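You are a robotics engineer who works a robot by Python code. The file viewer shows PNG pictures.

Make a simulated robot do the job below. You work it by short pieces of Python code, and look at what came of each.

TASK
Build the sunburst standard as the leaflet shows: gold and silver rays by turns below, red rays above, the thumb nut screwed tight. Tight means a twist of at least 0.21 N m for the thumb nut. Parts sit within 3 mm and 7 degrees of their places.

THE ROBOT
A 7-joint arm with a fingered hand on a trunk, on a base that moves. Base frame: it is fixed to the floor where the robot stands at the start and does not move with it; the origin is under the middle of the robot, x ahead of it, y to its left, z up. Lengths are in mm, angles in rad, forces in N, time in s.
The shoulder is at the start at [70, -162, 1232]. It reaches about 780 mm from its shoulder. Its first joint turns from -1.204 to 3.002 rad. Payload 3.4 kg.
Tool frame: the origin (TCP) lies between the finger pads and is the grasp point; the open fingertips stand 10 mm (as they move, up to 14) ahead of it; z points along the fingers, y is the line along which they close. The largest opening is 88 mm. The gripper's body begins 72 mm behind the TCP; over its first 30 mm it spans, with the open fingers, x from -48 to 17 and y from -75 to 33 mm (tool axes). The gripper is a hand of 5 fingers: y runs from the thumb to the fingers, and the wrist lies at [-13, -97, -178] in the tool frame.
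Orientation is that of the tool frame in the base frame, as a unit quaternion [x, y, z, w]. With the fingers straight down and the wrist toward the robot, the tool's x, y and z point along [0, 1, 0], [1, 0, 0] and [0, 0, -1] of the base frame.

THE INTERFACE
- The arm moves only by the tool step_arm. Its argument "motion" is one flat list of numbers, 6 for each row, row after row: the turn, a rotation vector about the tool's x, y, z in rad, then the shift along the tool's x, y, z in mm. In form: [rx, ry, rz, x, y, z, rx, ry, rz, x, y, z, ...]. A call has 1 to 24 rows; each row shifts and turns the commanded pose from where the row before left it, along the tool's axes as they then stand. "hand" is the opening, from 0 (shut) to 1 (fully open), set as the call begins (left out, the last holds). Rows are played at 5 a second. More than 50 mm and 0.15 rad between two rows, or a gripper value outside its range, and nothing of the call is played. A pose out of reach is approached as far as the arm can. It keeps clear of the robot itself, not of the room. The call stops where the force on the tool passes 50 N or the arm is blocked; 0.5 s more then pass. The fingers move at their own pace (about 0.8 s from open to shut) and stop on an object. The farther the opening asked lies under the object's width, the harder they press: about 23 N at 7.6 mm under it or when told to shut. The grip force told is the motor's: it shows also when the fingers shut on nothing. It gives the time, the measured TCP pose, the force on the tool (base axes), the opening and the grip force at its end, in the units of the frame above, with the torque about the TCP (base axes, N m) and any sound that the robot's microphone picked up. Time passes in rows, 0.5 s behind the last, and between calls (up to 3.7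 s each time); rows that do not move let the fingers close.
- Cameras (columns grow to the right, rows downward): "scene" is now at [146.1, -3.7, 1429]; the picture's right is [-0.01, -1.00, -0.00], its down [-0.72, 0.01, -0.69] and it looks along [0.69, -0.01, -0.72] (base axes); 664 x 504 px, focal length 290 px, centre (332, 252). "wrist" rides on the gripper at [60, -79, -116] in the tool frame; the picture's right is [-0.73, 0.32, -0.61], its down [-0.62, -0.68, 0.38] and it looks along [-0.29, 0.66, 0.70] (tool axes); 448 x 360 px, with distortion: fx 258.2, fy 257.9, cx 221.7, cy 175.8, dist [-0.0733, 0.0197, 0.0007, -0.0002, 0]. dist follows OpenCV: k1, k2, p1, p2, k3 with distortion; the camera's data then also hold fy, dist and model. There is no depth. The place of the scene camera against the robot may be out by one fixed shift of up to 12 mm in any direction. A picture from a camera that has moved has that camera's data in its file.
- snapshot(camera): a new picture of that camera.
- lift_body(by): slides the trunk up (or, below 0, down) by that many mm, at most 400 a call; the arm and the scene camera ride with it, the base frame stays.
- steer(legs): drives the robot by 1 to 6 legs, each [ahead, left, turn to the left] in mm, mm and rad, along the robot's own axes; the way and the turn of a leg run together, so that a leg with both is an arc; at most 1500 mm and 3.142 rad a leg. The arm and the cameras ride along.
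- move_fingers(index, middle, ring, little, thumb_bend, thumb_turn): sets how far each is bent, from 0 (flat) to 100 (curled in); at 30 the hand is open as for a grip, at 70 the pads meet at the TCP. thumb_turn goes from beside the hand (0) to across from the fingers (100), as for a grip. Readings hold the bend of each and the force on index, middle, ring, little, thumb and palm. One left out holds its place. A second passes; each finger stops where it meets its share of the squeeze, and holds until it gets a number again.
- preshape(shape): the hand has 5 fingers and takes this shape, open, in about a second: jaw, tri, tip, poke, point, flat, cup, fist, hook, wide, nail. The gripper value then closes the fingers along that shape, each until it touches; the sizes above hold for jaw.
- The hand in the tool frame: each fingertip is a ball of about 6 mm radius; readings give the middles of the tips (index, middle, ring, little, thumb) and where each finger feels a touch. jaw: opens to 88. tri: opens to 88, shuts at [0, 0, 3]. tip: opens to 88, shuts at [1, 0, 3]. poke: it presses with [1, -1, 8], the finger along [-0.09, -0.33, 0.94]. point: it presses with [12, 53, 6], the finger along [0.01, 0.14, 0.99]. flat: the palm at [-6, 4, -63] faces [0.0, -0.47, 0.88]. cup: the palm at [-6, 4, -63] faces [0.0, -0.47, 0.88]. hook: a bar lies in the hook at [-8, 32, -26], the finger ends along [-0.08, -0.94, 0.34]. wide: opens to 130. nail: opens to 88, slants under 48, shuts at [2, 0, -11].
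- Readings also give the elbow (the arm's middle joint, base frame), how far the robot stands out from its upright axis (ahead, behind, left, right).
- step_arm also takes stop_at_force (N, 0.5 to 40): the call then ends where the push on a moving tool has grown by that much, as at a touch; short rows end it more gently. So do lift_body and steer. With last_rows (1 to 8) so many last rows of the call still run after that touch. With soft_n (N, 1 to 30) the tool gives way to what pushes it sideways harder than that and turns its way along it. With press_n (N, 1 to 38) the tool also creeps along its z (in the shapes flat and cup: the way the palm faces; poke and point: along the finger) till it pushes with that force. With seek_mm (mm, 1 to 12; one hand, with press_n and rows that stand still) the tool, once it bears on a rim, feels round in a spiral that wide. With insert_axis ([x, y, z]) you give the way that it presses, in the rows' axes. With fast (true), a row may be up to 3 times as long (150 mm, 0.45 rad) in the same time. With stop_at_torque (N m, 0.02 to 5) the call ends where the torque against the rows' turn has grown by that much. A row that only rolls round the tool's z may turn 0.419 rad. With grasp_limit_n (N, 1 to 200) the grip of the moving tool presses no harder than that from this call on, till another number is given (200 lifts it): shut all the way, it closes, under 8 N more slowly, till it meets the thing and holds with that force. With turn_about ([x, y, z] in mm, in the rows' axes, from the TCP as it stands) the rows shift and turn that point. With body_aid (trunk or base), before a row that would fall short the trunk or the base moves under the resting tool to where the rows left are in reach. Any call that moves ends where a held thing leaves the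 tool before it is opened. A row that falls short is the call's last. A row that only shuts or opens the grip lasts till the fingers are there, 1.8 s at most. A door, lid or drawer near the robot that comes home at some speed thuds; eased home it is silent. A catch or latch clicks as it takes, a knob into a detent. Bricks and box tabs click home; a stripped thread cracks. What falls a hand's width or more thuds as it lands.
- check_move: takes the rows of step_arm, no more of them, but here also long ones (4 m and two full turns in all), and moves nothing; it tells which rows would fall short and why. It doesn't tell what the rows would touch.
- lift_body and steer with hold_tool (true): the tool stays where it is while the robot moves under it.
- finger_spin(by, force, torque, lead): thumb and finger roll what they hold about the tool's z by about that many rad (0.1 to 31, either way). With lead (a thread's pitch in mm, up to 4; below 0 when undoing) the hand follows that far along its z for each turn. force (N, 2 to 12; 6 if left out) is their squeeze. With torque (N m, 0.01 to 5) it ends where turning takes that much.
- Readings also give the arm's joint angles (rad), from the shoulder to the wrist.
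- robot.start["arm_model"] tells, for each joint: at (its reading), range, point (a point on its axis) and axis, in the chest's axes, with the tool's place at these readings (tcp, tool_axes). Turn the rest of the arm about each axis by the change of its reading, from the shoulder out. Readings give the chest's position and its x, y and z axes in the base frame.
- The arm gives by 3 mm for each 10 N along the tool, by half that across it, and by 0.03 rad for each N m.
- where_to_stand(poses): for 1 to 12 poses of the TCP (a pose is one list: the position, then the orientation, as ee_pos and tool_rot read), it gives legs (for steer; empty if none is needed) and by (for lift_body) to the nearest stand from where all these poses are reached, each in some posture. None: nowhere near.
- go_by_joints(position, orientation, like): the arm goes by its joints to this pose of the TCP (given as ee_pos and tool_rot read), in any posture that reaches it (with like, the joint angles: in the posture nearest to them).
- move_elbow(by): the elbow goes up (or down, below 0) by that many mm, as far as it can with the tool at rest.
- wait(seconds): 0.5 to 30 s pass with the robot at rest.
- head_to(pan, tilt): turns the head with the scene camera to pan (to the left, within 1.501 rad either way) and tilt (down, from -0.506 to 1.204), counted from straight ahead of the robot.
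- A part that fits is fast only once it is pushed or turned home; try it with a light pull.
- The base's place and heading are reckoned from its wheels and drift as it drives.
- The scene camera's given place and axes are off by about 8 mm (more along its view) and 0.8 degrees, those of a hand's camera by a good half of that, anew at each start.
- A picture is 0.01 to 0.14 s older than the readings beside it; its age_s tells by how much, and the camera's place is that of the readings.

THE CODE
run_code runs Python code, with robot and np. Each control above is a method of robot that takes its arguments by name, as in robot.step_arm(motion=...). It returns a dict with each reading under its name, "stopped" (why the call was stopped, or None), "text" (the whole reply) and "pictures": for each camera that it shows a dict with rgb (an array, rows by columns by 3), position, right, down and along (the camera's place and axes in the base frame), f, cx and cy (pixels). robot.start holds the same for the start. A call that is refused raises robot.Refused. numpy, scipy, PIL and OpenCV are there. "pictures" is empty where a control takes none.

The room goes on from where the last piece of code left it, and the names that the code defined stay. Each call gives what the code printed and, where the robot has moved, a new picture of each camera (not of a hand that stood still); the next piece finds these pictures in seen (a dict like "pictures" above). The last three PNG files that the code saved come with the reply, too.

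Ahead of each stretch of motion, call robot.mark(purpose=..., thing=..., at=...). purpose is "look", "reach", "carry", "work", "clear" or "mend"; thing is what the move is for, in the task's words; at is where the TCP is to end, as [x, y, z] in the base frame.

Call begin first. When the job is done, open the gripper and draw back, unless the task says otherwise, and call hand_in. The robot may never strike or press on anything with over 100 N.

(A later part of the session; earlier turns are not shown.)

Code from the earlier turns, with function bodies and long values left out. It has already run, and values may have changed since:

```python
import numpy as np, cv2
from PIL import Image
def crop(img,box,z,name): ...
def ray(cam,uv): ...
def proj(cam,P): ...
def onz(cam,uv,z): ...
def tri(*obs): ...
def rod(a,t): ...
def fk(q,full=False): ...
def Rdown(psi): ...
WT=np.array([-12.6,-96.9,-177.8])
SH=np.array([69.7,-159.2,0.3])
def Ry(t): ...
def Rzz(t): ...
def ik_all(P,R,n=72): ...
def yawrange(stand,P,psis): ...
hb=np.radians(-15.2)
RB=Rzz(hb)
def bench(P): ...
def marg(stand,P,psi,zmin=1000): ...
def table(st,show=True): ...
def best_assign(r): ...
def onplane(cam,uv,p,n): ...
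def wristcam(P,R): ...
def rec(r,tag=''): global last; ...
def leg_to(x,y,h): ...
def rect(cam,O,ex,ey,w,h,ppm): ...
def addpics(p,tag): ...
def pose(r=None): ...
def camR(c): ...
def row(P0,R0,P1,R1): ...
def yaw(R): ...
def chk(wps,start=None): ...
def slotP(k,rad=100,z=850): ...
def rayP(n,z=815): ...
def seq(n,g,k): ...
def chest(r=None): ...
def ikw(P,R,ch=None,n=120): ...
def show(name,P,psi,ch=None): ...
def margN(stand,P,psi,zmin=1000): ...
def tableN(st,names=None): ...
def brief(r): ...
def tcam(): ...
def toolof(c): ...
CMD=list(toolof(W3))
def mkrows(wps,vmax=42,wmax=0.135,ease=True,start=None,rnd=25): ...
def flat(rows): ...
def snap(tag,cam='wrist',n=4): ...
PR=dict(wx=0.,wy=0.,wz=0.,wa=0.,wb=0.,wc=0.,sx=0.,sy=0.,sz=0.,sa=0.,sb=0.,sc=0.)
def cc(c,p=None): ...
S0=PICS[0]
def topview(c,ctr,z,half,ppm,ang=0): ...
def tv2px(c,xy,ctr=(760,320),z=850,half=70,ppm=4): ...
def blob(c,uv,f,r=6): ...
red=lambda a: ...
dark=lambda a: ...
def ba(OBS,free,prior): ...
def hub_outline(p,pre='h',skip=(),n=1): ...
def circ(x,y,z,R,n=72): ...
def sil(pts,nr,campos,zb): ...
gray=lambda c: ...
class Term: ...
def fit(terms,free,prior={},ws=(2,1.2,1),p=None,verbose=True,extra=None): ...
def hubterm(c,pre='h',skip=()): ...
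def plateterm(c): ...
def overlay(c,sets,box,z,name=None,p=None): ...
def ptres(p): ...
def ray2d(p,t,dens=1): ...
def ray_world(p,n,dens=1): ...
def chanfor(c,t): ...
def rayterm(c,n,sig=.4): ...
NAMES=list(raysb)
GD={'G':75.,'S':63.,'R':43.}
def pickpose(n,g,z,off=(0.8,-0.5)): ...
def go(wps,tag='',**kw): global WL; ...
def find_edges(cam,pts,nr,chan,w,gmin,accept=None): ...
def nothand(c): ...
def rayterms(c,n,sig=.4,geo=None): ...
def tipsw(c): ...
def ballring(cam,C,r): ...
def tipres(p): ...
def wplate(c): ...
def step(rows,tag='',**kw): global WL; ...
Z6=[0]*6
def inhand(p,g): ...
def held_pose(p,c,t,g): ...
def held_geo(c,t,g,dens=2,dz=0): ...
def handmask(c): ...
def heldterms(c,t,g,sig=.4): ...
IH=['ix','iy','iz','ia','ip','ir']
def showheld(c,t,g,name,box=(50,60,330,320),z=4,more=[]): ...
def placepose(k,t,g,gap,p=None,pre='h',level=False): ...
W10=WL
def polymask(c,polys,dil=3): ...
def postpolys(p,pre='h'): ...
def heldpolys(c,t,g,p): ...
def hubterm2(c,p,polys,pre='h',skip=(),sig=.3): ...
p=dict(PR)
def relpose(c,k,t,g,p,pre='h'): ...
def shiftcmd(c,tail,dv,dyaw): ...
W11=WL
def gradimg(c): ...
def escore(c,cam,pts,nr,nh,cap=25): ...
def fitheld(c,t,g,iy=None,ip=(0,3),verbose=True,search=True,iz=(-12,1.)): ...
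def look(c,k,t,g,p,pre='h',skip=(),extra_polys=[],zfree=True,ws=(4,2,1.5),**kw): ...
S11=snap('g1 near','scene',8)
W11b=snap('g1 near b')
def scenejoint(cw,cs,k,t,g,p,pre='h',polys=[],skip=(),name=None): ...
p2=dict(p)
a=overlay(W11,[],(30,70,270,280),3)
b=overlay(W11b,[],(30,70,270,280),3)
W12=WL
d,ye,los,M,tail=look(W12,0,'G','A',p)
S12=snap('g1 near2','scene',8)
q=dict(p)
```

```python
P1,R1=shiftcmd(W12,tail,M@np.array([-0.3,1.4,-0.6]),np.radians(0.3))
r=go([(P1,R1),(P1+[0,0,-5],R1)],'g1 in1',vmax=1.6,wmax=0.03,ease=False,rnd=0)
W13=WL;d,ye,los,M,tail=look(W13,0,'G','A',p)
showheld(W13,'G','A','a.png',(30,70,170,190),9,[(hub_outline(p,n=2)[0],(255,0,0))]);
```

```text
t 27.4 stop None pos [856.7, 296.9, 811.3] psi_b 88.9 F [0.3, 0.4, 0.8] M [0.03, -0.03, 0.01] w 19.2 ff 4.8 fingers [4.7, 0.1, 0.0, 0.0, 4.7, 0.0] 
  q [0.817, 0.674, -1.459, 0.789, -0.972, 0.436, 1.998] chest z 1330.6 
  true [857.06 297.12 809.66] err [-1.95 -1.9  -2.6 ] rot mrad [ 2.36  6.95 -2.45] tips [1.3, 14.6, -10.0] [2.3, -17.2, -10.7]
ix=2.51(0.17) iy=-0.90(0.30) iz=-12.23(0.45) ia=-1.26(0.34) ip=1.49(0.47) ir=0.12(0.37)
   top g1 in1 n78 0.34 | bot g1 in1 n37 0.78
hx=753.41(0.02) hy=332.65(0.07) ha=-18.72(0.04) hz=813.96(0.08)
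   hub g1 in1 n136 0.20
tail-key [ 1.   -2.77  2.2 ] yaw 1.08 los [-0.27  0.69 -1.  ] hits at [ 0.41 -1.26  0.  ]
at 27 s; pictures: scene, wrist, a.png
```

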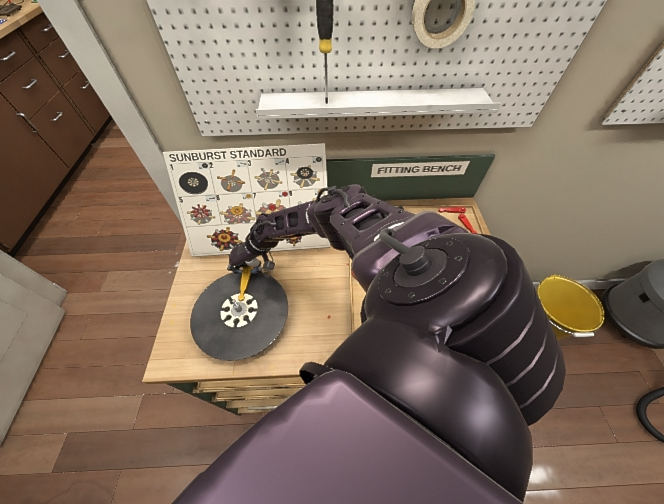

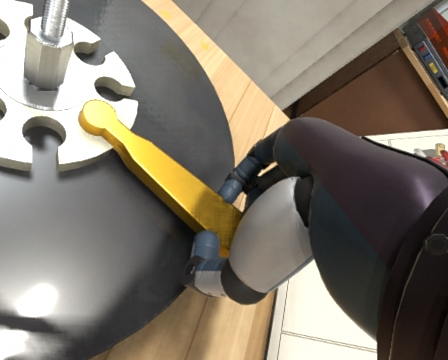

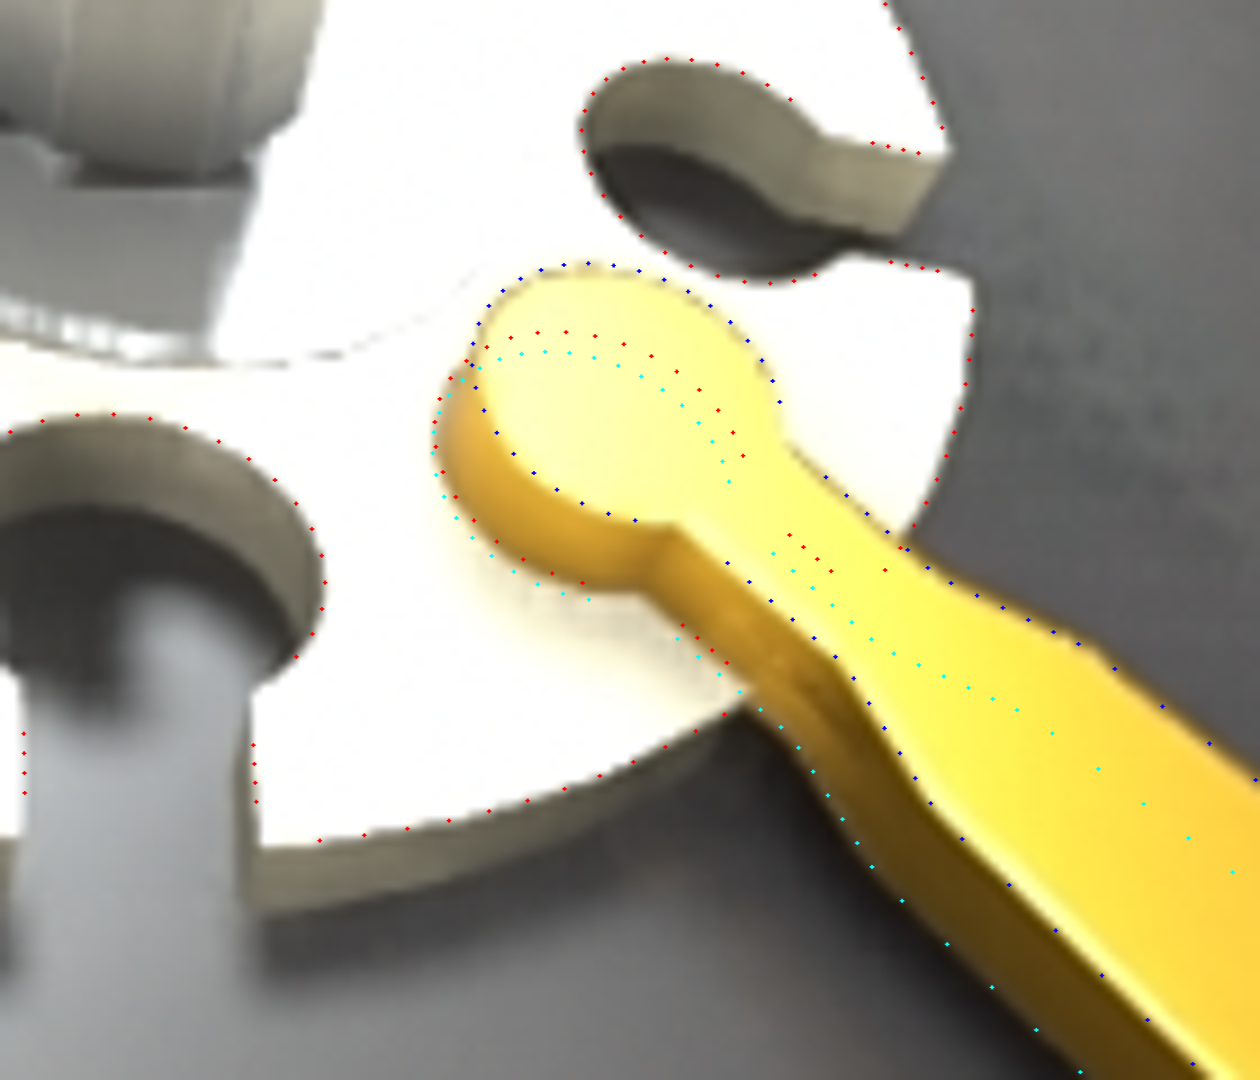

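```python
def pitchcmd(cmd,g,deg):
    """turn the commanded pose about the pinch axis so that the tail goes down"""
    P,R=cmd;o=np.array([2.5,0,-10]);sg=-1 if g=='A' else 1
    Rn=R@Ry(sg*np.radians(deg));return P+R@o-Rn@o,Rn
c1=shiftcmd(W13,tail,M@np.array([-0.35,1.9,0]),0.)
c2=pitchcmd(c1,'A',3.5);print((c2[1]@np.array([75,0,0])))
r=go([c2],'g1 in2',vmax=1.6,wmax=0.016,ease=False,rnd=0)
W14=WL;d,ye,los,M,tail=look(W14,0,'G','A',p)
showheld(W14,'G','A','a.png',(30,70,170,190),9,[(hub_outline(p,n=2)[0],(255,0,0))]);
```

```text
[-71.87  20.93  -4.58]
t 28.4 stop None pos [857.2, 301.2, 812.1] psi_b 89.1 F [-0.2, -0.2, -0.1] M [-0.02, 0.02, 0.0] w 19.2 ff 5.0 fingers [4.5, 0.0, 0.0, 0.0, 4.6, 0.0] 
  q [0.846, 0.696, -1.55, 0.869, -1.042, 0.333, 2.098] chest z 1330.6 
  true [858.77 300.18 812.5 ] err [-1.1  -0.58  0.07] rot mrad [-0.07  6.39  2.31] tips [1.3, 14.6, -10.0] [2.3, -17.2, -10.7]
ix=2.43(0.17) iy=-1.02(0.30) iz=-12.32(0.45) ia=0.07(0.33) ip=-0.18(0.47) ir=0.13(0.37)
   top g1 in2 n79 0.29 | bot g1 in2 n20 0.31
hx=754.73(0.02) hy=333.58(0.06) ha=-18.78(0.04) hz=815.82(0.08)
   hub g1 in2 n141 0.21
tail-key [ 0.92 -2.84 -3.74] yaw 2.75 los [-0.2   0.65 -1.  ] hits at [ 1.66 -5.26  0.  ]
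at 28 s; pictures: scene, wrist, a.png
```

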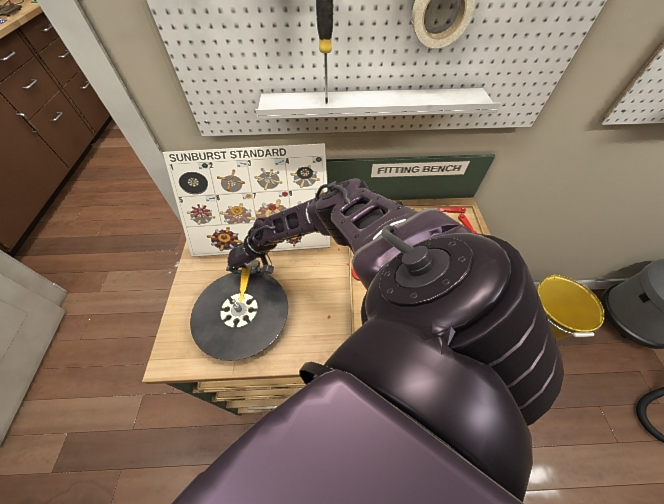

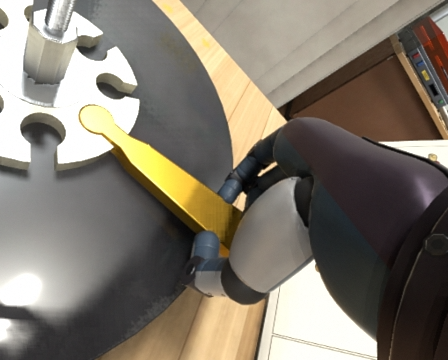

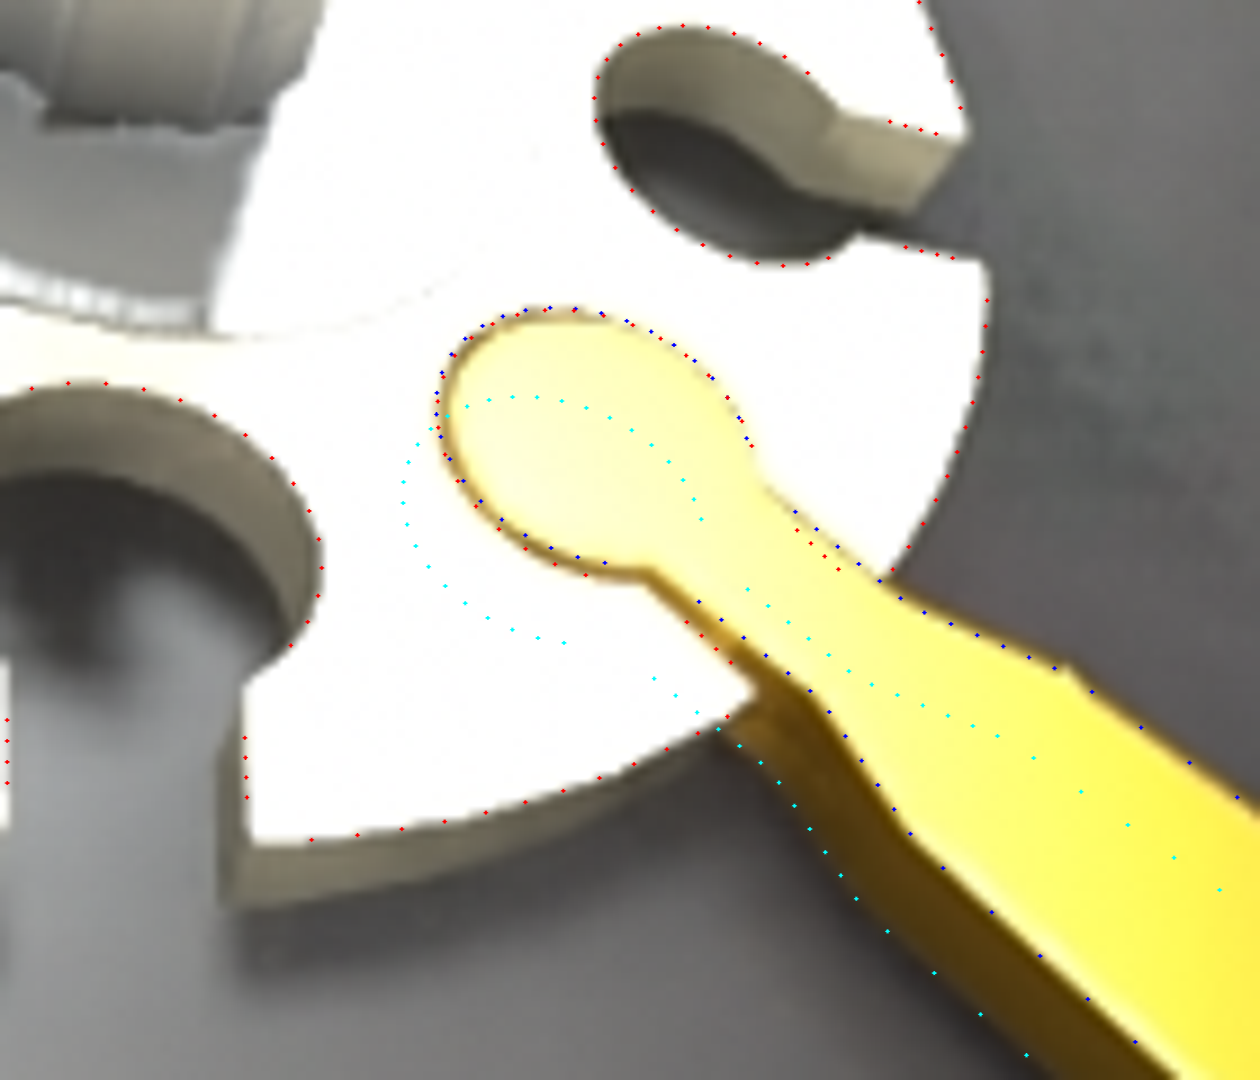

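```python
P,R=pitchcmd(CMD,'A',-3.5);P=P+M@np.array([0,-3.2,-4.2])
r=go([(P,R)],'g1 lay',vmax=3,wmax=0.025,ease=False,rnd=0)
r=step([Z6]*3,'g1 lay press',press_n=2);print(r['touch'],r.get('mean force'))
W15=WL;d,ye,los,M,tail=look(W15,0,'G','A',p)
showheld(W15,'G','A','a.png',(30,70,270,280),6,[(hub_outline(p,n=2)[0],(255,0,0))]);
```

```text
t 29.4 stop None pos [856.9, 297.4, 805.7] psi_b 89.1 F [2.1, 0.4, -0.2] M [-0.02, 0.01, -0.03] w 19.2 ff 5.4 fingers [4.6, 0.0, 0.1, 0.1, 4.2, 0.1] 
  q [0.803, 0.661, -1.438, 0.763, -0.962, 0.447, 1.965] chest z 1330.6 
  true [856.83 296.59 806.77] err [-1.44 -1.31 -1.29] rot mrad [1.11 4.68 2.81] tips [1.3, 14.6, -10.0] [2.3, -17.2, -10.7]
t 30.2 stop None pos [855.6, 298.5, 805.2] psi_b 89.1 F [0.4, -1.0, -0.5] M [-0.01, 0.01, 0.03] w 19.2 ff 4.7 fingers [4.5, 0.0, 0.0, 0.1, 4.3, 0.1] 
  q [0.799, 0.651, -1.428, 0.744, -0.956, 0.452, 1.95] chest z 1330.6 
  true [857.62 296.38 804.45] tips [1.3, 14.6, -10.0] [2.3, -17.2, -10.7]
[[0.8, 11.1, -10.1], None, None, None, [1.8, -13.7, -9.6]] [0.05, 0.03, -0.22]
ix=2.06(0.20) iy=-0.84(0.32) iz=-12.25(0.46) ia=-0.62(0.37) ip=2.28(0.53) ir=0.83(0.39)
   top g1 lay press n80 0.32 | bot g1 lay press n19 0.35
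hx=754.44(0.02) hy=332.28(0.06) ha=-18.61(0.04) hz=814.53(0.08)
   hub g1 lay press n144 0.26
tail-key [ 1.05 -4.45 -2.68] yaw 1.93 los [-0.27  0.69 -1.  ] hits at [ 1.77 -6.29  0.  ]
at 30 s; pictures: scene, wrist, a.png
```

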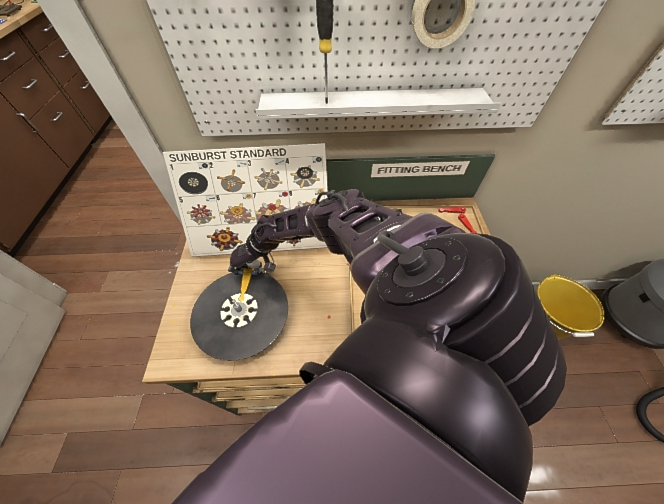

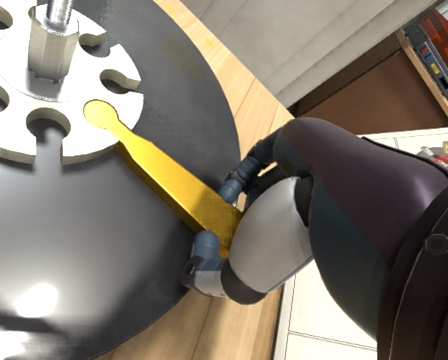

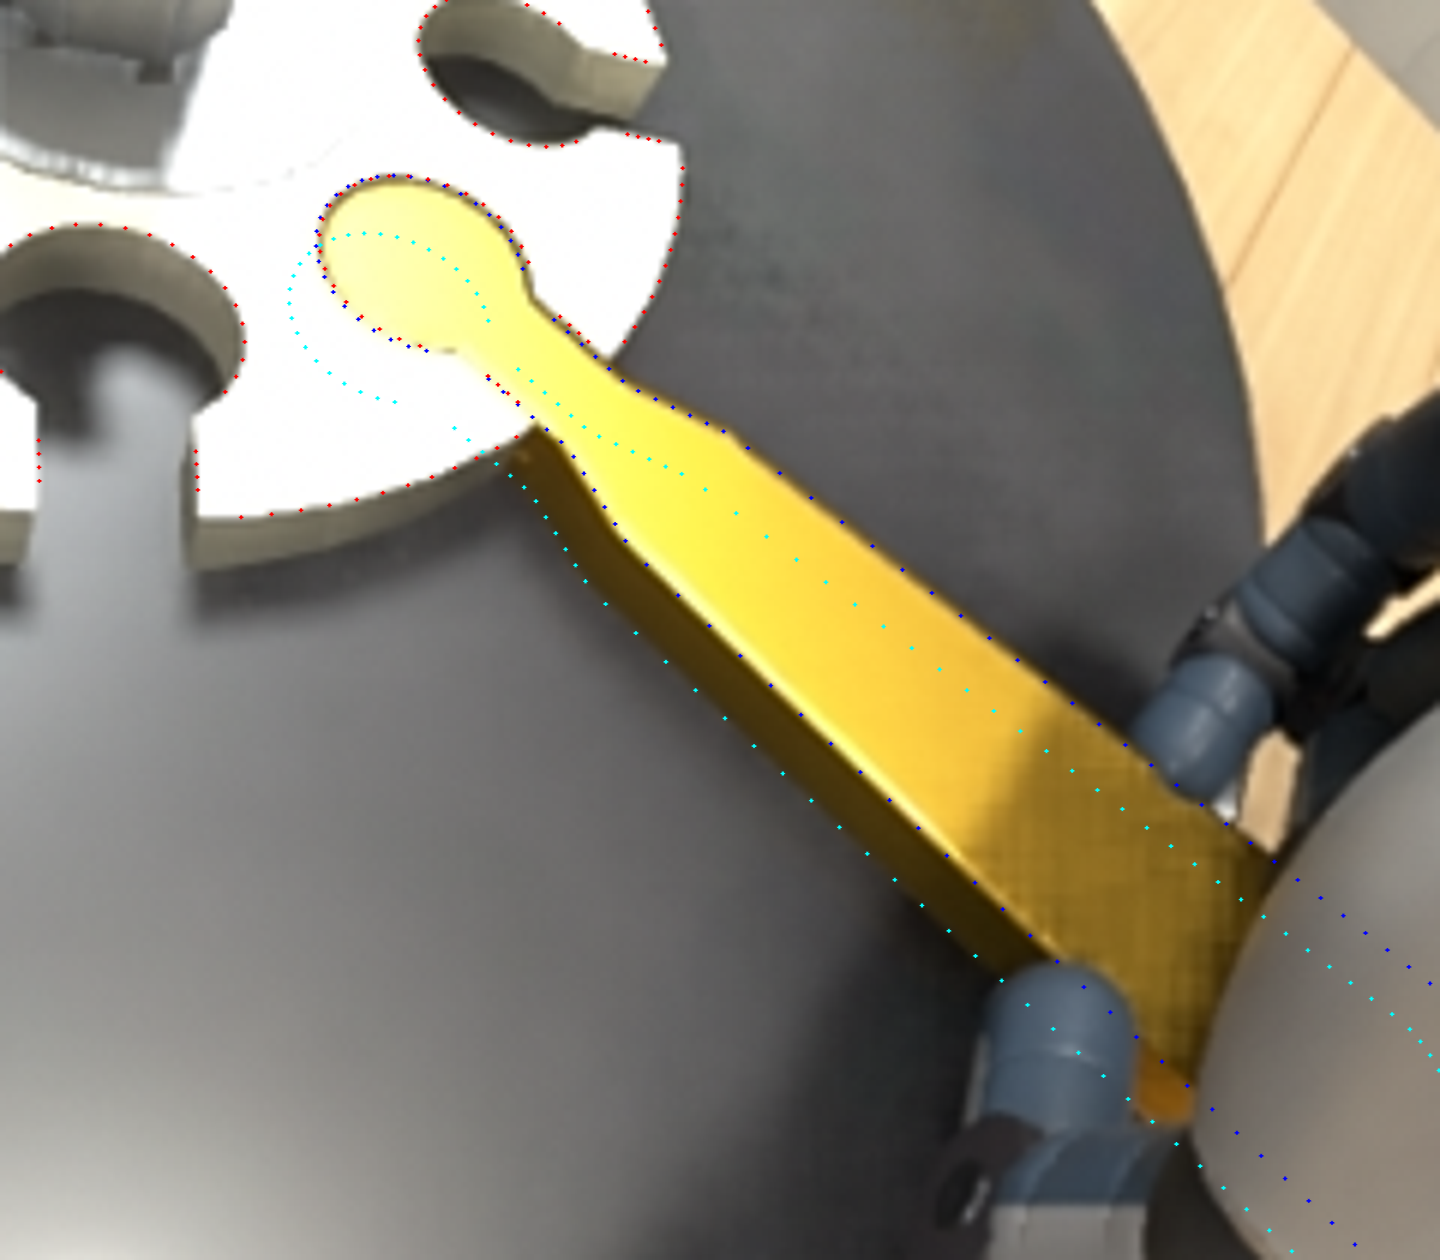

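```python
r=step([Z6]*3,'g1 lay press2',press_n=2);print(r['touch'],r.get('mean force'))
W16=WL;d,ye,los,M,tail=look(W16,0,'G','A',p)
```

```text
t 31.0 stop None pos [856.8, 298.1, 803.2] psi_b 89.2 F [-0.7, 0.8, 1.6] M [0.01, 0.01, -0.05] w 19.1 ff 5.0 fingers [5.1, 0.1, 0.0, 0.1, 5.2, 0.0] 
  q [0.796, 0.644, -1.421, 0.73, -0.951, 0.457, 1.937] chest z 1330.6 
  true [857.59 297.67 803.24] tips [1.3, 14.6, -10.0] [2.3, -17.2, -10.7]
[[0.6, 10.3, -10.1], None, None, None, [-0.5, -13.2, -10.4]] [-0.28, -0.2, 0.29]
ix=2.92(0.21) iy=-0.76(0.31) iz=-12.85(0.45) ia=-2.32(0.33) ip=-0.41(0.47) ir=0.51(0.36)
   top g1 lay press2 n70 0.23 | bot g1 lay press2 n21 0.32
hx=753.99(0.02) hy=333.72(0.06) ha=-18.81(0.04) hz=814.19(0.07)
   hub g1 lay press2 n145 0.22
tail-key [ 0.93 -1.92 -6.43] yaw 0.29 los [-0.27  0.69 -1.  ] hits at [ 2.65 -6.33  0.  ]
at 31 s; pictures: scene, wrist
```

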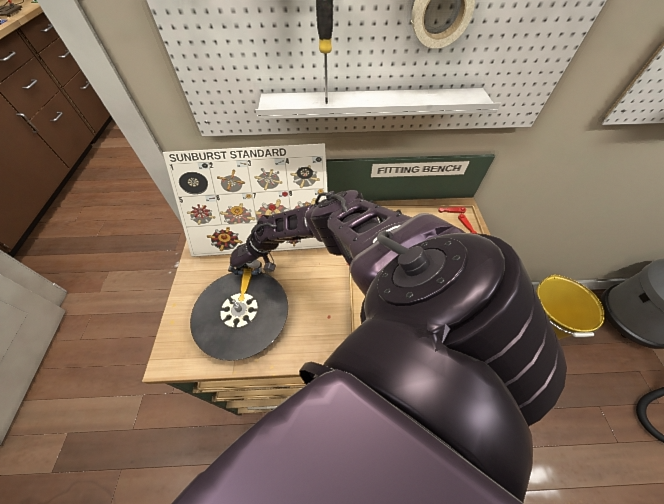

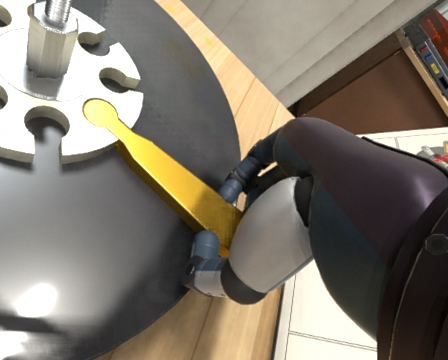

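```python
CMD[:]=toolof(WL)
robot.mark(purpose='clear',thing='first gold ray',at=[float(x) for x in CMD[0]+[0,0,40]])
r=step([Z6,[0,0,0,0,0,-1],[0,0,0,0,0,-6],[0,0,0,0,0,-15],[0,0,0,0,0,-18]],'g1 clear',hand=36/88)
CMD[0]=CMD[0]+[0,0,40];W17=WL
def margW(P,R,dz=0):
    cp,cR=chest();q,m,el=ikw(P,R,(cp+[0,0,dz],cR),72)
    if not len(q):return 0
    ok=(el[:,2]>960)&(q[:,1]>0.1)&(q[:,2]<0)&(q[:,0]<2.2)
    d=np.linalg.norm(cR.T@(P+R@WT-cp-[0,0,dz])-SH)
    return min(m[ok].max(),(572-d)/60) if ok.any() else 0
dzs=(-200,-160,-120,-80,-40,0,40)
print(dzs)
def slotpose(k,t,g,z=803,a0=None):
    a=np.radians((PR['ha'] if a0 is None else a0)+45*k);r_=31+GD[t];return np.array([PR['hx']+r_*np.cos(a),PR['hy']+r_*np.sin(a),z]),Rdown(a+(np.pi/2 if g=='A' else -np.pi/2))
for k in range(8):
    print('s',k,*[(g,np.array([margW(*slotpose(k,'GS'[k%2],g),dz) for dz in dzs])) for g in 'AB'])
for n in NAMES[1:]:
    print(n,*[(g,np.array([margW(*pickpose(n,g,782),dz) for dz in dzs])) for g in 'AB'])
```

```text
t 33.2 stop None pos [856.0, 295.9, 844.2] psi_b 89.2 F [0.2, -0.1, 0.5] M [0.0, 0.01, 0.0] w 36.3 ff 0.0 fingers [0.1, 0.1, 0.0, 0.0, 0.0, 0.0] 
  q [0.92, 0.785, -1.6, 1.0, -1.059, 0.377, 2.21] chest z 1330.6 
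  true [858.01 295.34 843.82] tips [0.6, 24.3, -11.9] [1.3, -23.9, -12.5]
(-200, -160, -120, -80, -40, 0, 40)
s 0 ('A', array([0.81, 0.88, 0.95, 1.02, 0.83, 0.41, 0.  ])) ('B', array([0, 0, 0, 0, 0, 0, 0]))
s 1 ('A', array([0.51, 0.52, 0.32, 0.02, 0.  , 0.  , 0.  ])) ('B', array([0.02, 0.05, 0.05, 0.  , 0.  , 0.  , 0.  ]))
s 2 ('A', array([0, 0, 0, 0, 0, 0, 0])) ('B', array([0.16, 0.2 , 0.2 , 0.24, 0.27, 0.  , 0.  ]))
s 3 ('A', array([0, 0, 0, 0, 0, 0, 0])) ('B', array([0.26, 0.26, 0.28, 0.33, 0.37, 0.45, 0.56]))
s 4 ('A', array([0.03, 0.06, 0.03, 0.  , 0.  , 0.  , 0.  ])) ('B', array([0.29, 0.38, 0.49, 0.61, 0.75, 0.87, 0.97]))
s 5 ('A', array([0.08, 0.07, 0.06, 0.07, 0.1 , 0.14, 0.15])) ('B', array([0.47, 0.56, 0.66, 0.79, 0.91, 0.94, 0.94]))
s 6 ('A', array([0.  , 0.  , 0.01, 0.05, 0.1 , 0.16, 0.29])) ('B', array([0.31, 0.35, 0.38, 0.4 , 0.43, 0.4 , 0.17]))
s 7 ('A', array([0.42, 0.49, 0.54, 0.59, 0.65, 0.72, 0.82])) ('B', array([0.  , 0.  , 0.01, 0.  , 0.  , 0.  , 0.  ]))
G2 ('A', array([0.75, 0.8 , 0.48, 0.77, 0.71, 0.28, 0.  ])) ('B', array([0.28, 0.01, 0.13, 0.26, 0.32, 0.39, 0.45]))
G3 ('A', array([0.51, 0.48, 0.43, 0.45, 0.1 , 0.  , 0.  ])) ('B', array([0.55, 0.43, 0.26, 0.39, 0.46, 0.54, 0.42]))
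G4 ('A', array([0.28, 0.21, 0.19, 0.26, 0.06, 0.  , 0.  ])) ('B', array([0.52, 0.61, 0.66, 0.  , 0.67, 0.73, 0.78]))
S1 ('A', array([0.68, 0.67, 0.56, 0.64, 0.53, 0.1 , 0.  ])) ('B', array([0.43, 0.27, 0.15, 0.28, 0.41, 0.47, 0.53]))
S2 ('A', array([0.35, 0.26, 0.29, 0.12, 0.  , 0.  , 0.  ])) ('B', array([0.6 , 0.57, 0.46, 0.5 , 0.56, 0.63, 0.35]))
S3 ('A', array([0, 0, 0, 0, 0, 0, 0])) ('B', array([0.68, 0.79, 0.75, 0.75, 0.8 , 0.37, 0.  ]))
S4 ('A', array([0, 0, 0, 0, 0, 0, 0])) ('B', array([0.81, 0.7 , 0.41, 0.09, 0.  , 0.  , 0.  ]))
R1 ('A', array([0.48, 0.57, 0.69, 0.  , 0.77, 0.77, 0.78])) ('B', array([0.13, 0.2 , 0.08, 0.2 , 0.32, 0.39, 0.46]))
R2 ('A', array([0.62, 0.65, 0.64, 0.11, 0.63, 0.63, 0.43])) ('B', array([0.07, 0.18, 0.15, 0.21, 0.22, 0.28, 0.28]))
R3 ('A', array([0.45, 0.39, 0.35, 0.42, 0.47, 0.5 , 0.19])) ('B', array([0.21, 0.32, 0.44, 0.41, 0.46, 0.5 , 0.56]))
R4 ('A', array([0.18, 0.14, 0.13, 0.17, 0.03, 0.  , 0.  ])) ('B', array([0.43, 0.5 , 0.35, 0.25, 0.38, 0.43, 0.54]))
R5 ('A', array([0.05, 0.  , 0.  , 0.  , 0.  , 0.  , 0.  ])) ('B', array([0.58, 0.6 , 0.49, 0.33, 0.45, 0.45, 0.6 ]))
R6 ('A', array([ 0.79,  0.81,  0.7 ,  0.36, -0.01,  0.  ,  0.  ])) ('B', array([0, 0, 0, 0, 0, 0, 0]))
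R7 ('A', array([0, 0, 0, 0, 0, 0, 0])) ('B', array([0, 0, 0, 0, 0, 0, 0]))
R8 ('A', array([0, 0, 0, 0, 0, 0, 0])) ('B', array([0, 0, 0, 0, 0, 0, 0]))
at 33 s; pictures: scene, wrist
```

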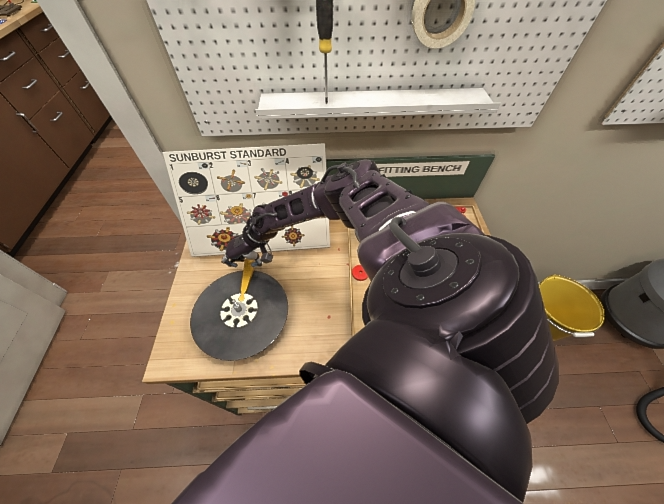

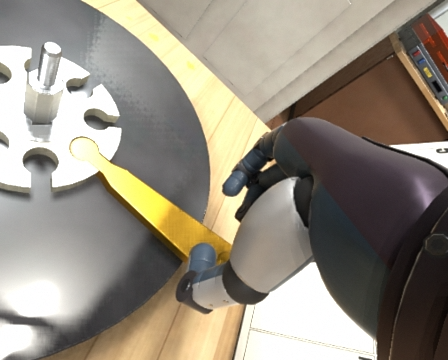

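```python
print(bench(np.array([PR['hx'],PR['hy'],0])),bench(np.array([272.5,194.6,0])),bench(onz(cc(S0),(128,277),780)),bench(onz(cc(S0),(489,361),780)),bench(onz(cc(S0),(413,432),0)),bench(onz(cc(S0),(217,377),0)))
def margS(st,P,R):
    u,v,h,zc=st;cp=RB@np.array([u,v,zc]);cR=Rzz(h+hb)
    q,m,el=ikw(P,R,(cp,cR),48)
    if not len(q):return 0
    ok=(el[:,2]>980)&(q[:,1]>0.12)&(q[:,2]<0)&(q[:,0]<2.2)
    d=np.linalg.norm(cR.T@(P+R@WT-cp)-SH)
    return min(m[ok].max(),(572-d)/60) if ok.any() else 0
vs=np.arange(100,701,60)
for h in (0.3,0.6,0.9,1.2,1.5):
  for zc in (1250,1331,1410):
    print('h',h,'z',zc,' '.join('s%d:'%k+''.join(str(int(max(0,min(9,10*margS((235,v,h,zc),*slotpose(k,'GS'[k%2],'A')))))).replace('0','.') for v in vs) for k in range(1,8)))
print(vs)
vs2=np.arange(-20,461,60)
for h in (0.3,0.6,0.9,1.2,1.5):
  for zc in (1250,1331):
    print('h',h,'z',zc,' '.join(n+':'+''.join(str(int(max(0,min(9,10*margS((235,v,h,zc),*pickpose(n,'A',782)))))).replace('0','.') for v in vs2) for n in ('G2','G3','G4','S1','S2','S3','S4','R1','R5')))
print(vs2)
```

```text
[638.26 518.31   0.  ] [211.94 259.24   0.  ] [477.38 719.8  780.  ] [ 481.37 -231.59  780.  ] [ 502.18 -217.25    0.  ] [494.5  703.84   0.  ]
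h 0.3 z 1250 s1:......44443 s2:.......1222 s3:........211 s4:........... s5:........... s6:.......1345 s7:..566666779
h 0.3 z 1331 s1:........121 s2:........122 s3:........222 s4:.........1. s5:.........11 s6:....1345578 s7:...67899999
h 0.3 z 1410 s1:........... s2:........... s3:.........22 s4:........112 s5:........244 s6:....4567899 s7:....4789863
h 0.6 z 1250 s1:....3555554 s2:.....223333 s3:......22212 s4:......11... s5:........... s6:......12343 s7:55555555615
h 0.6 z 1331 s1:......35554 s2:.......3343 s3:......22223 s4:......11111 s5:..........1 s6:..112344553 s7:.6767888999
h 0.6 z 1410 s1:........... s2:..........1 s3:.......2334 s4:......11223 s5:......11234 s6:..234567775 s7:..269999973
h 0.9 z 1250 s1:...46666665 s2:....2344444 s3:....1223232 s4:....11111.1 s5:........... s6:1.....11..2 s7:55555555662
h 0.9 z 1331 s1:....1566654 s2:.....144545 s3:....1233344 s4:....1121222 s5:..........1 s6:21112233334 s7:76667886876
h 0.9 z 1410 s1:........... s2:........233 s3:......33445 s4:.....223334 s5:...11111233 s6:.3335565445 s7:.3799999951
h 1.2 z 1250 s1:..477775214 s2:...244555.6 s3:...22333444 s4:..121212122 s5:..........1 s6:1........11 s7:5555445..11
h 1.2 z 1331 s1:...15777653 s2:....1455666 s3:...13445567 s4:..122223344 s5:11111...112 s6:21111221232 s7:66677655443
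h 1.2 z 1410 s1:........... s2:.......3443 s3:.....345667 s4:...23334456 s5:.1222222234 s6:33334443345 s7:2789977762.
h 1.5 z 1250 s1:.2778.45321 s2:..13455564. s3:..12345445. s4:.1222232223 s5:111......11 s6:........... s7:55543.21...
h 1.5 z 1331 s1:...3676543. s2:....4566666 s3:...34556787 s4:.1233344566 s5:11221112223 s6:211.11.1222 s7:7665353322.
h 1.5 z 1410 s1:........... s2:......13321 s3:....2567888 s4:..134456678 s5:.3333333445 s6:3323432234. s7:598756552..
[100 160 220 280 340 400 460 520 580 640 700]
h 0.3 z 1250 G2:58887763. G3:8887651.. G4:8898651.. S1:88887651. S2:887753... S3:8765..... S4:64....... R1:766667975 R5:678752...
h 0.3 z 1331 G2:..2321... G3:2332..... G4:99974.... S1:13443.... S2:4442..... S3:531...... S4:......... R1:899999862 R5:99862....
h 0.6 z 1250 G2:99998864. G3:9998751.. G4:778864... S1:99998751. S2:999763... S3:9874..... S4:761...... R1:655563744 R5:64.23....
h 0.6 z 1331 G2:357764... G3:77752.... G4:99974.... S1:688752... S2:8864..... S3:862...... S4:1........ R1:98889985. R5:9985.....
h 0.9 z 1250 G2:99999752. G3:999864... G4:76.532... S1:9999753.. S2:998641... S3:9553..... S4:75....... R1:5455..421 R5:5.321....
h 0.9 z 1331 G2:799863... G3:99851.... G4:99751.... S1:999851... S2:9963..... S3:851...... S4:1........ R1:88888653. R5:7652.....
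h 1.2 z 1250 G2:9933532.. G3:66542.... G4:34221.... S1:941542... S2:73421.... S3:532...... S4:31....... R1:4444321.. R5:211......
h 1.2 z 1331 G2:999741... G3:9862..... G4:7543..... S1:99862.... S2:874...... S3:62....... S4:......... R1:8876442.. R5:432......
h 1.5 z 1250 G2:764221... G3:3321..... G4:21....... S1:.2321.... S2:3211..... S3:1........ S4:......... R1:3421..... R5:1........
h 1.5 z 1331 G2:9754..... G3:652...... G4:432...... S1:7642..... S2:54....... S3:2........ S4:......... R1:654322... R5:21.......
[-20  40 100 160 220 280 340 400 460]
at 33 s; pictures: none, as the robot has not moved
```

```python
def placed_geo(k,t,pre='h',dz=0,dens=2,key='q'):
    def geo(p):
        a=np.radians(p[pre+'a']+45*k);M=Rzz(a);q,m=ray2d(p,t,dens);M2=Rzz(a+np.radians(p.get(key+'a',0)))
        O=np.array([p[pre+'x'],p[pre+'y'],p[pre+'z']])+M@np.array([p['Rk']+p.get(key+'x',0),p.get(key+'y',0),p.get(key+'z',-.6)])
        return O+np.c_[q,np.full(len(q),-dz*p['rth'])]@M2.T,np.c_[m,np.zeros(len(q))]@M2.T
    return geo
def placedpolys(p,ks,pre='h'):
    out=[]
    for k,t in ks:
        a=placed_geo(k,t,pre,0,1,'_')(p)[0];b=placed_geo(k,t,pre,1,1,'_')(p)[0];q=ray2d(p,t,1)[0]
        out+=[a[q[:,0]<8],a[(q[:,0]>5)&(q[:,0]<19)],np.vstack([a,b])[np.r_[q[:,0]>16,q[:,0]>16]]]
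    return out
p=dict(PR);p.update(hx=754.,hy=333.,hz=814.3)
fit([hubterm2(W17,p,postpolys(p)+placedpolys(p,[(0,'G')]))],['hx','hy','hz','ha'],p=p,ws=(4,2,1.5))
# hub height from the foot of its near wall
p['hh']=8.5
cam=cc(W17);pts,nr=hub_outline(p,n=2);rr=np.linalg.norm(pts[:,:2]-[p['hx'],p['hy']],axis=1);v=cam['position']-pts
sel=(rr<40)&((v*nr).sum(1)/np.linalg.norm(v,axis=1)>0.35)
tw=Term(W17,lambda p,cam:(hub_outline(p,n=2)[0][sel]-[0,0,p['hh']],nr[sel]),gray(W17),5,name='wall');fit([tw],['hh'],p=p,ws=(2,1.5))
p.update(qx=0,qy=0,qa=0,qz=p['rth']-p['hh'])
fit(rayterms(W17,'G1',geo=placed_geo(0,'G')),['qx','qy','qa'],p=p,ws=(3,2,1.5))
q=dict(p);fit(rayterms(W17,'G1',geo=placed_geo(0,'G')),['qx','qy','qa','rt','hn','n1','n2','w1','Gw'],p=q,ws=(1.5,1.5))
overlay(W17,[(placed_geo(0,'G')(p)[0],(0,0,255)),(hub_outline(p,n=2)[0],(255,0,0)),(hub_outline(p,n=2)[0][sel]-[0,0,p['hh']],(0,255,0))],(0,40,240,280),6,'a.png')
def chk2(wps,start=None):
    P,R=start or CMD;m=[]
    for P1,R1 in wps:m.append(row(P,R,P1,R1));P,R=P1,R1
    return robot.check_move(motion=flat(m))['text'].split('\n')[0]
up=lambda pr,z:(pr[0]+[0,0,z],pr[1])
a=pickpose('G2','A',782);b=slotpose(6,'G','A')
print(chk2([up(a,70),a,up(a,70),up(b,50),b,up(b,50)]))
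```

```text
hx=754.82(0.03) hy=332.63(0.06) hz=815.65(0.10) ha=-18.76(0.04)
   hub g1 clear n161 0.21
hh=8.16(0.09)
   wall g1 clear n25 0.18
qx=-0.28(0.11) qy=-0.55(0.08) qa=0.24(0.09)
   G1 g1 clear n94 0.32 | G1b g1 clear n24 0.21
qx=0.16(0.10) qy=-0.28(0.05) qa=-0.02(0.07) rt=8.32(0.06) hn=4.71(0.10) n1=18.12(0.54) n2=25.49(0.73) w1=7.40(0.13) Gw=15.28(0.16)
   G1 g1 clear n95 0.23 | G1b g1 clear n24 0.14
every row is in reach
at 33 s; pictures: scene, wrist, a.png
```

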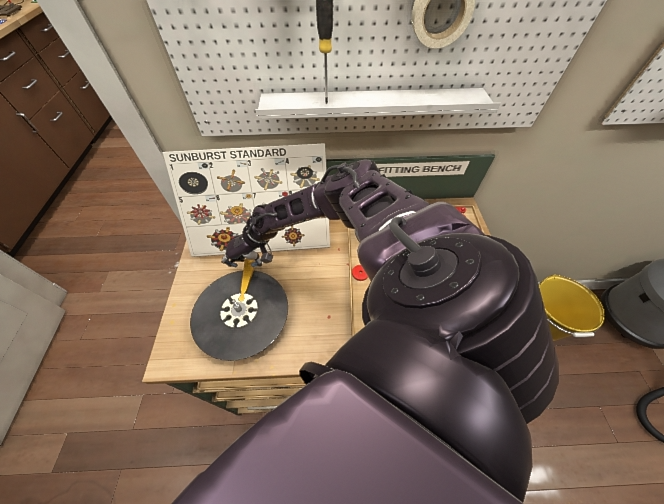

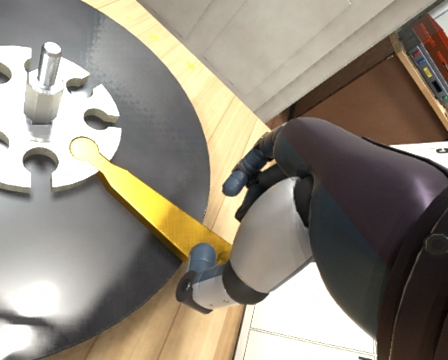

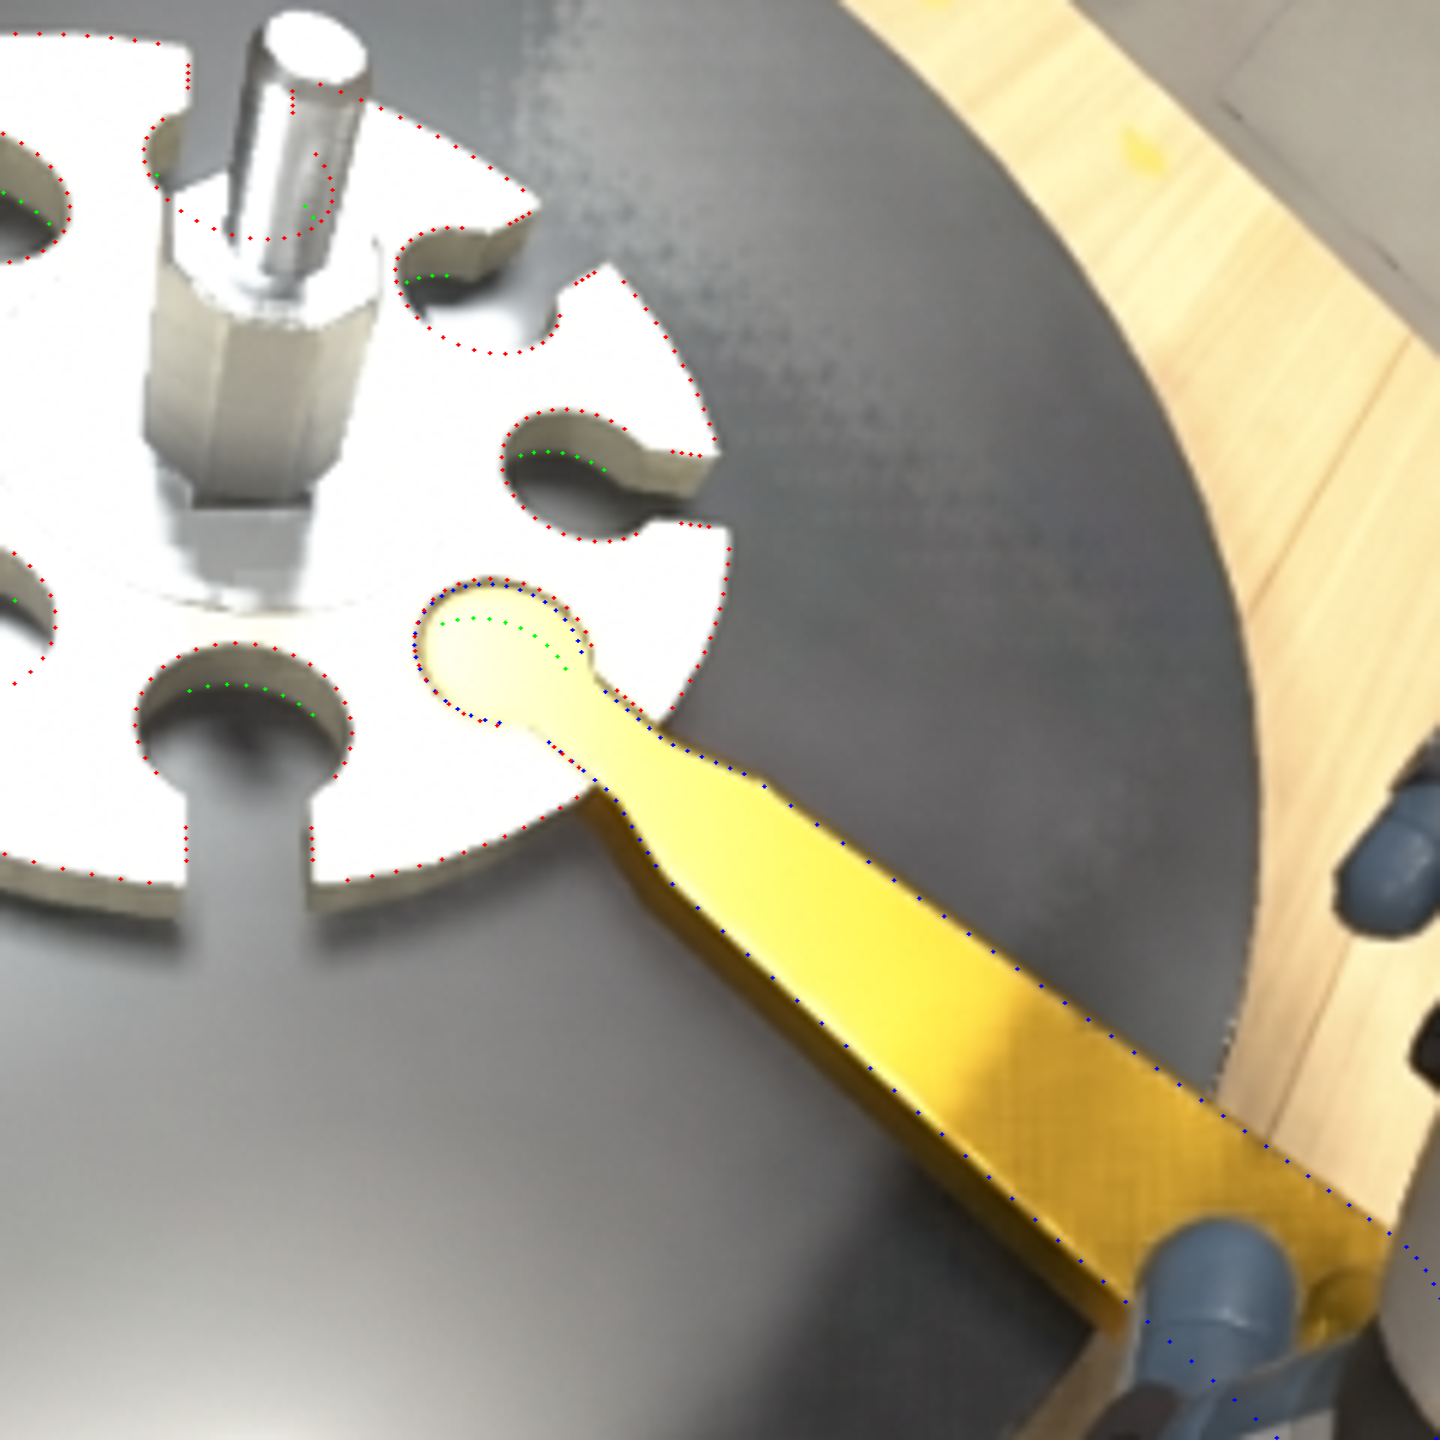

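```python
P,R=toolof(W17);cam=cc(W17);los=(P+R@np.array([2,0,-11.]))-cam['position'];los/=np.linalg.norm(los)
dcam=-los*2.5/abs(los[2]);d=camR(W17).T@dcam
for k,v in zip(('wx','wy','wz'),d):PR[k]+=v
PR.update(rt=7.72,hn=4.2,n1=17.2,n2=25.4,w1=7.35,Gw=15.35,Rn1=17.2,Rn2=25.4,Rw1=7.35,rth=8.2,rz=794.,hx=753.,hy=331.5,hz=817.,ha=-18.76,hh=8.3)
cam=cc(W17);print('cam in tool',R.T@(cam['position']-P))
for c in (W10,W11,W12,W13):
    p=dict(PR);look(c,0,'G','A',p)
crop(W17['rgb'],(160,130,300,325),6,'a.png')
crop(S12['rgb'],(215,225,295,285),14,'b.png')
def bp(uv,x):
    o,dd=ray(cam,uv);o=R.T@(o-P);dd=R.T@dd;return o+dd*(x-o[0])/dd[0]
print(bp((186,293),8),bp((177,297),8),bp((203,255),1),bp((234,187),1),bp((256,156),1),bp((270,143),1))
```

```text
cam in tool [  53.12  -78.39 -119.55]
ix=4.54(0.18) iy=-0.84(0.30) iz=-12.52(0.46) ia=1.27(0.31) ip=-1.61(0.46) ir=-0.44(0.35)
   top g1 over n80 0.21 | bot g1 over n38 0.60
hx=752.09(0.02) hy=331.99(0.06) ha=-18.85(0.04) hz=815.86(0.09)
   hub g1 over n154 0.25
tail-key [-1.96 -4.39 13.06] yaw 1.96 los [-0.24  0.65 -1.  ] hits at [-5.03  4.04  0.  ]
ix=4.21(0.19) iy=-1.48(0.31) iz=-13.17(0.45) ia=-1.93(0.32) ip=-1.01(0.46) ir=-0.24(0.34)
   top g1 near n78 0.22 | bot g1 near n36 0.53
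hx=752.22(0.02) hy=330.63(0.06) ha=-18.78(0.04) hz=817.76(0.08)
   hub g1 near n138 0.20
tail-key [-0.87  3.52  2.97] yaw -3.25 los [-0.21  0.69 -1.  ] hits at [-1.5   5.57  0.  ]
ix=4.41(0.19) iy=-1.32(0.31) iz=-12.78(0.45) ia=-2.07(0.31) ip=-1.77(0.46) ir=0.55(0.37)
   top g1 near2 n78 0.22 | bot g1 near2 n37 0.57
hx=753.00(0.02) hy=331.52(0.06) ha=-18.67(0.04) hz=816.77(0.08)
   hub g1 near2 n152 0.23
tail-key [ 0.54 -2.27  1.95] yaw 0.22 los [-0.25  0.67 -1.  ] hits at [ 0.05 -0.97  0.  ]
ix=4.23(0.16) iy=-1.13(0.31) iz=-12.45(0.45) ia=-1.23(0.33) ip=1.66(0.46) ir=0.90(0.39)
   top g1 in1 n80 0.27 | bot g1 in1 n36 0.72
hx=751.79(0.02) hy=331.24(0.07) ha=-18.72(0.04) hz=816.47(0.08)
   hub g1 in1 n136 0.20
tail-key [ 0.36 -1.15  0.2 ] yaw 1.11 los [-0.27  0.69 -1.  ] hits at [ 0.31 -1.01  0.  ]
[  8.   -49.37 -28.23] [  8.   -50.65 -22.4 ] [  1.   -25.86 -14.54] [  1.    19.42 -16.54] [  1.    40.81 -27.59] [  1.    46.22 -37.76]
at 33 s; pictures: a.png, b.png
```

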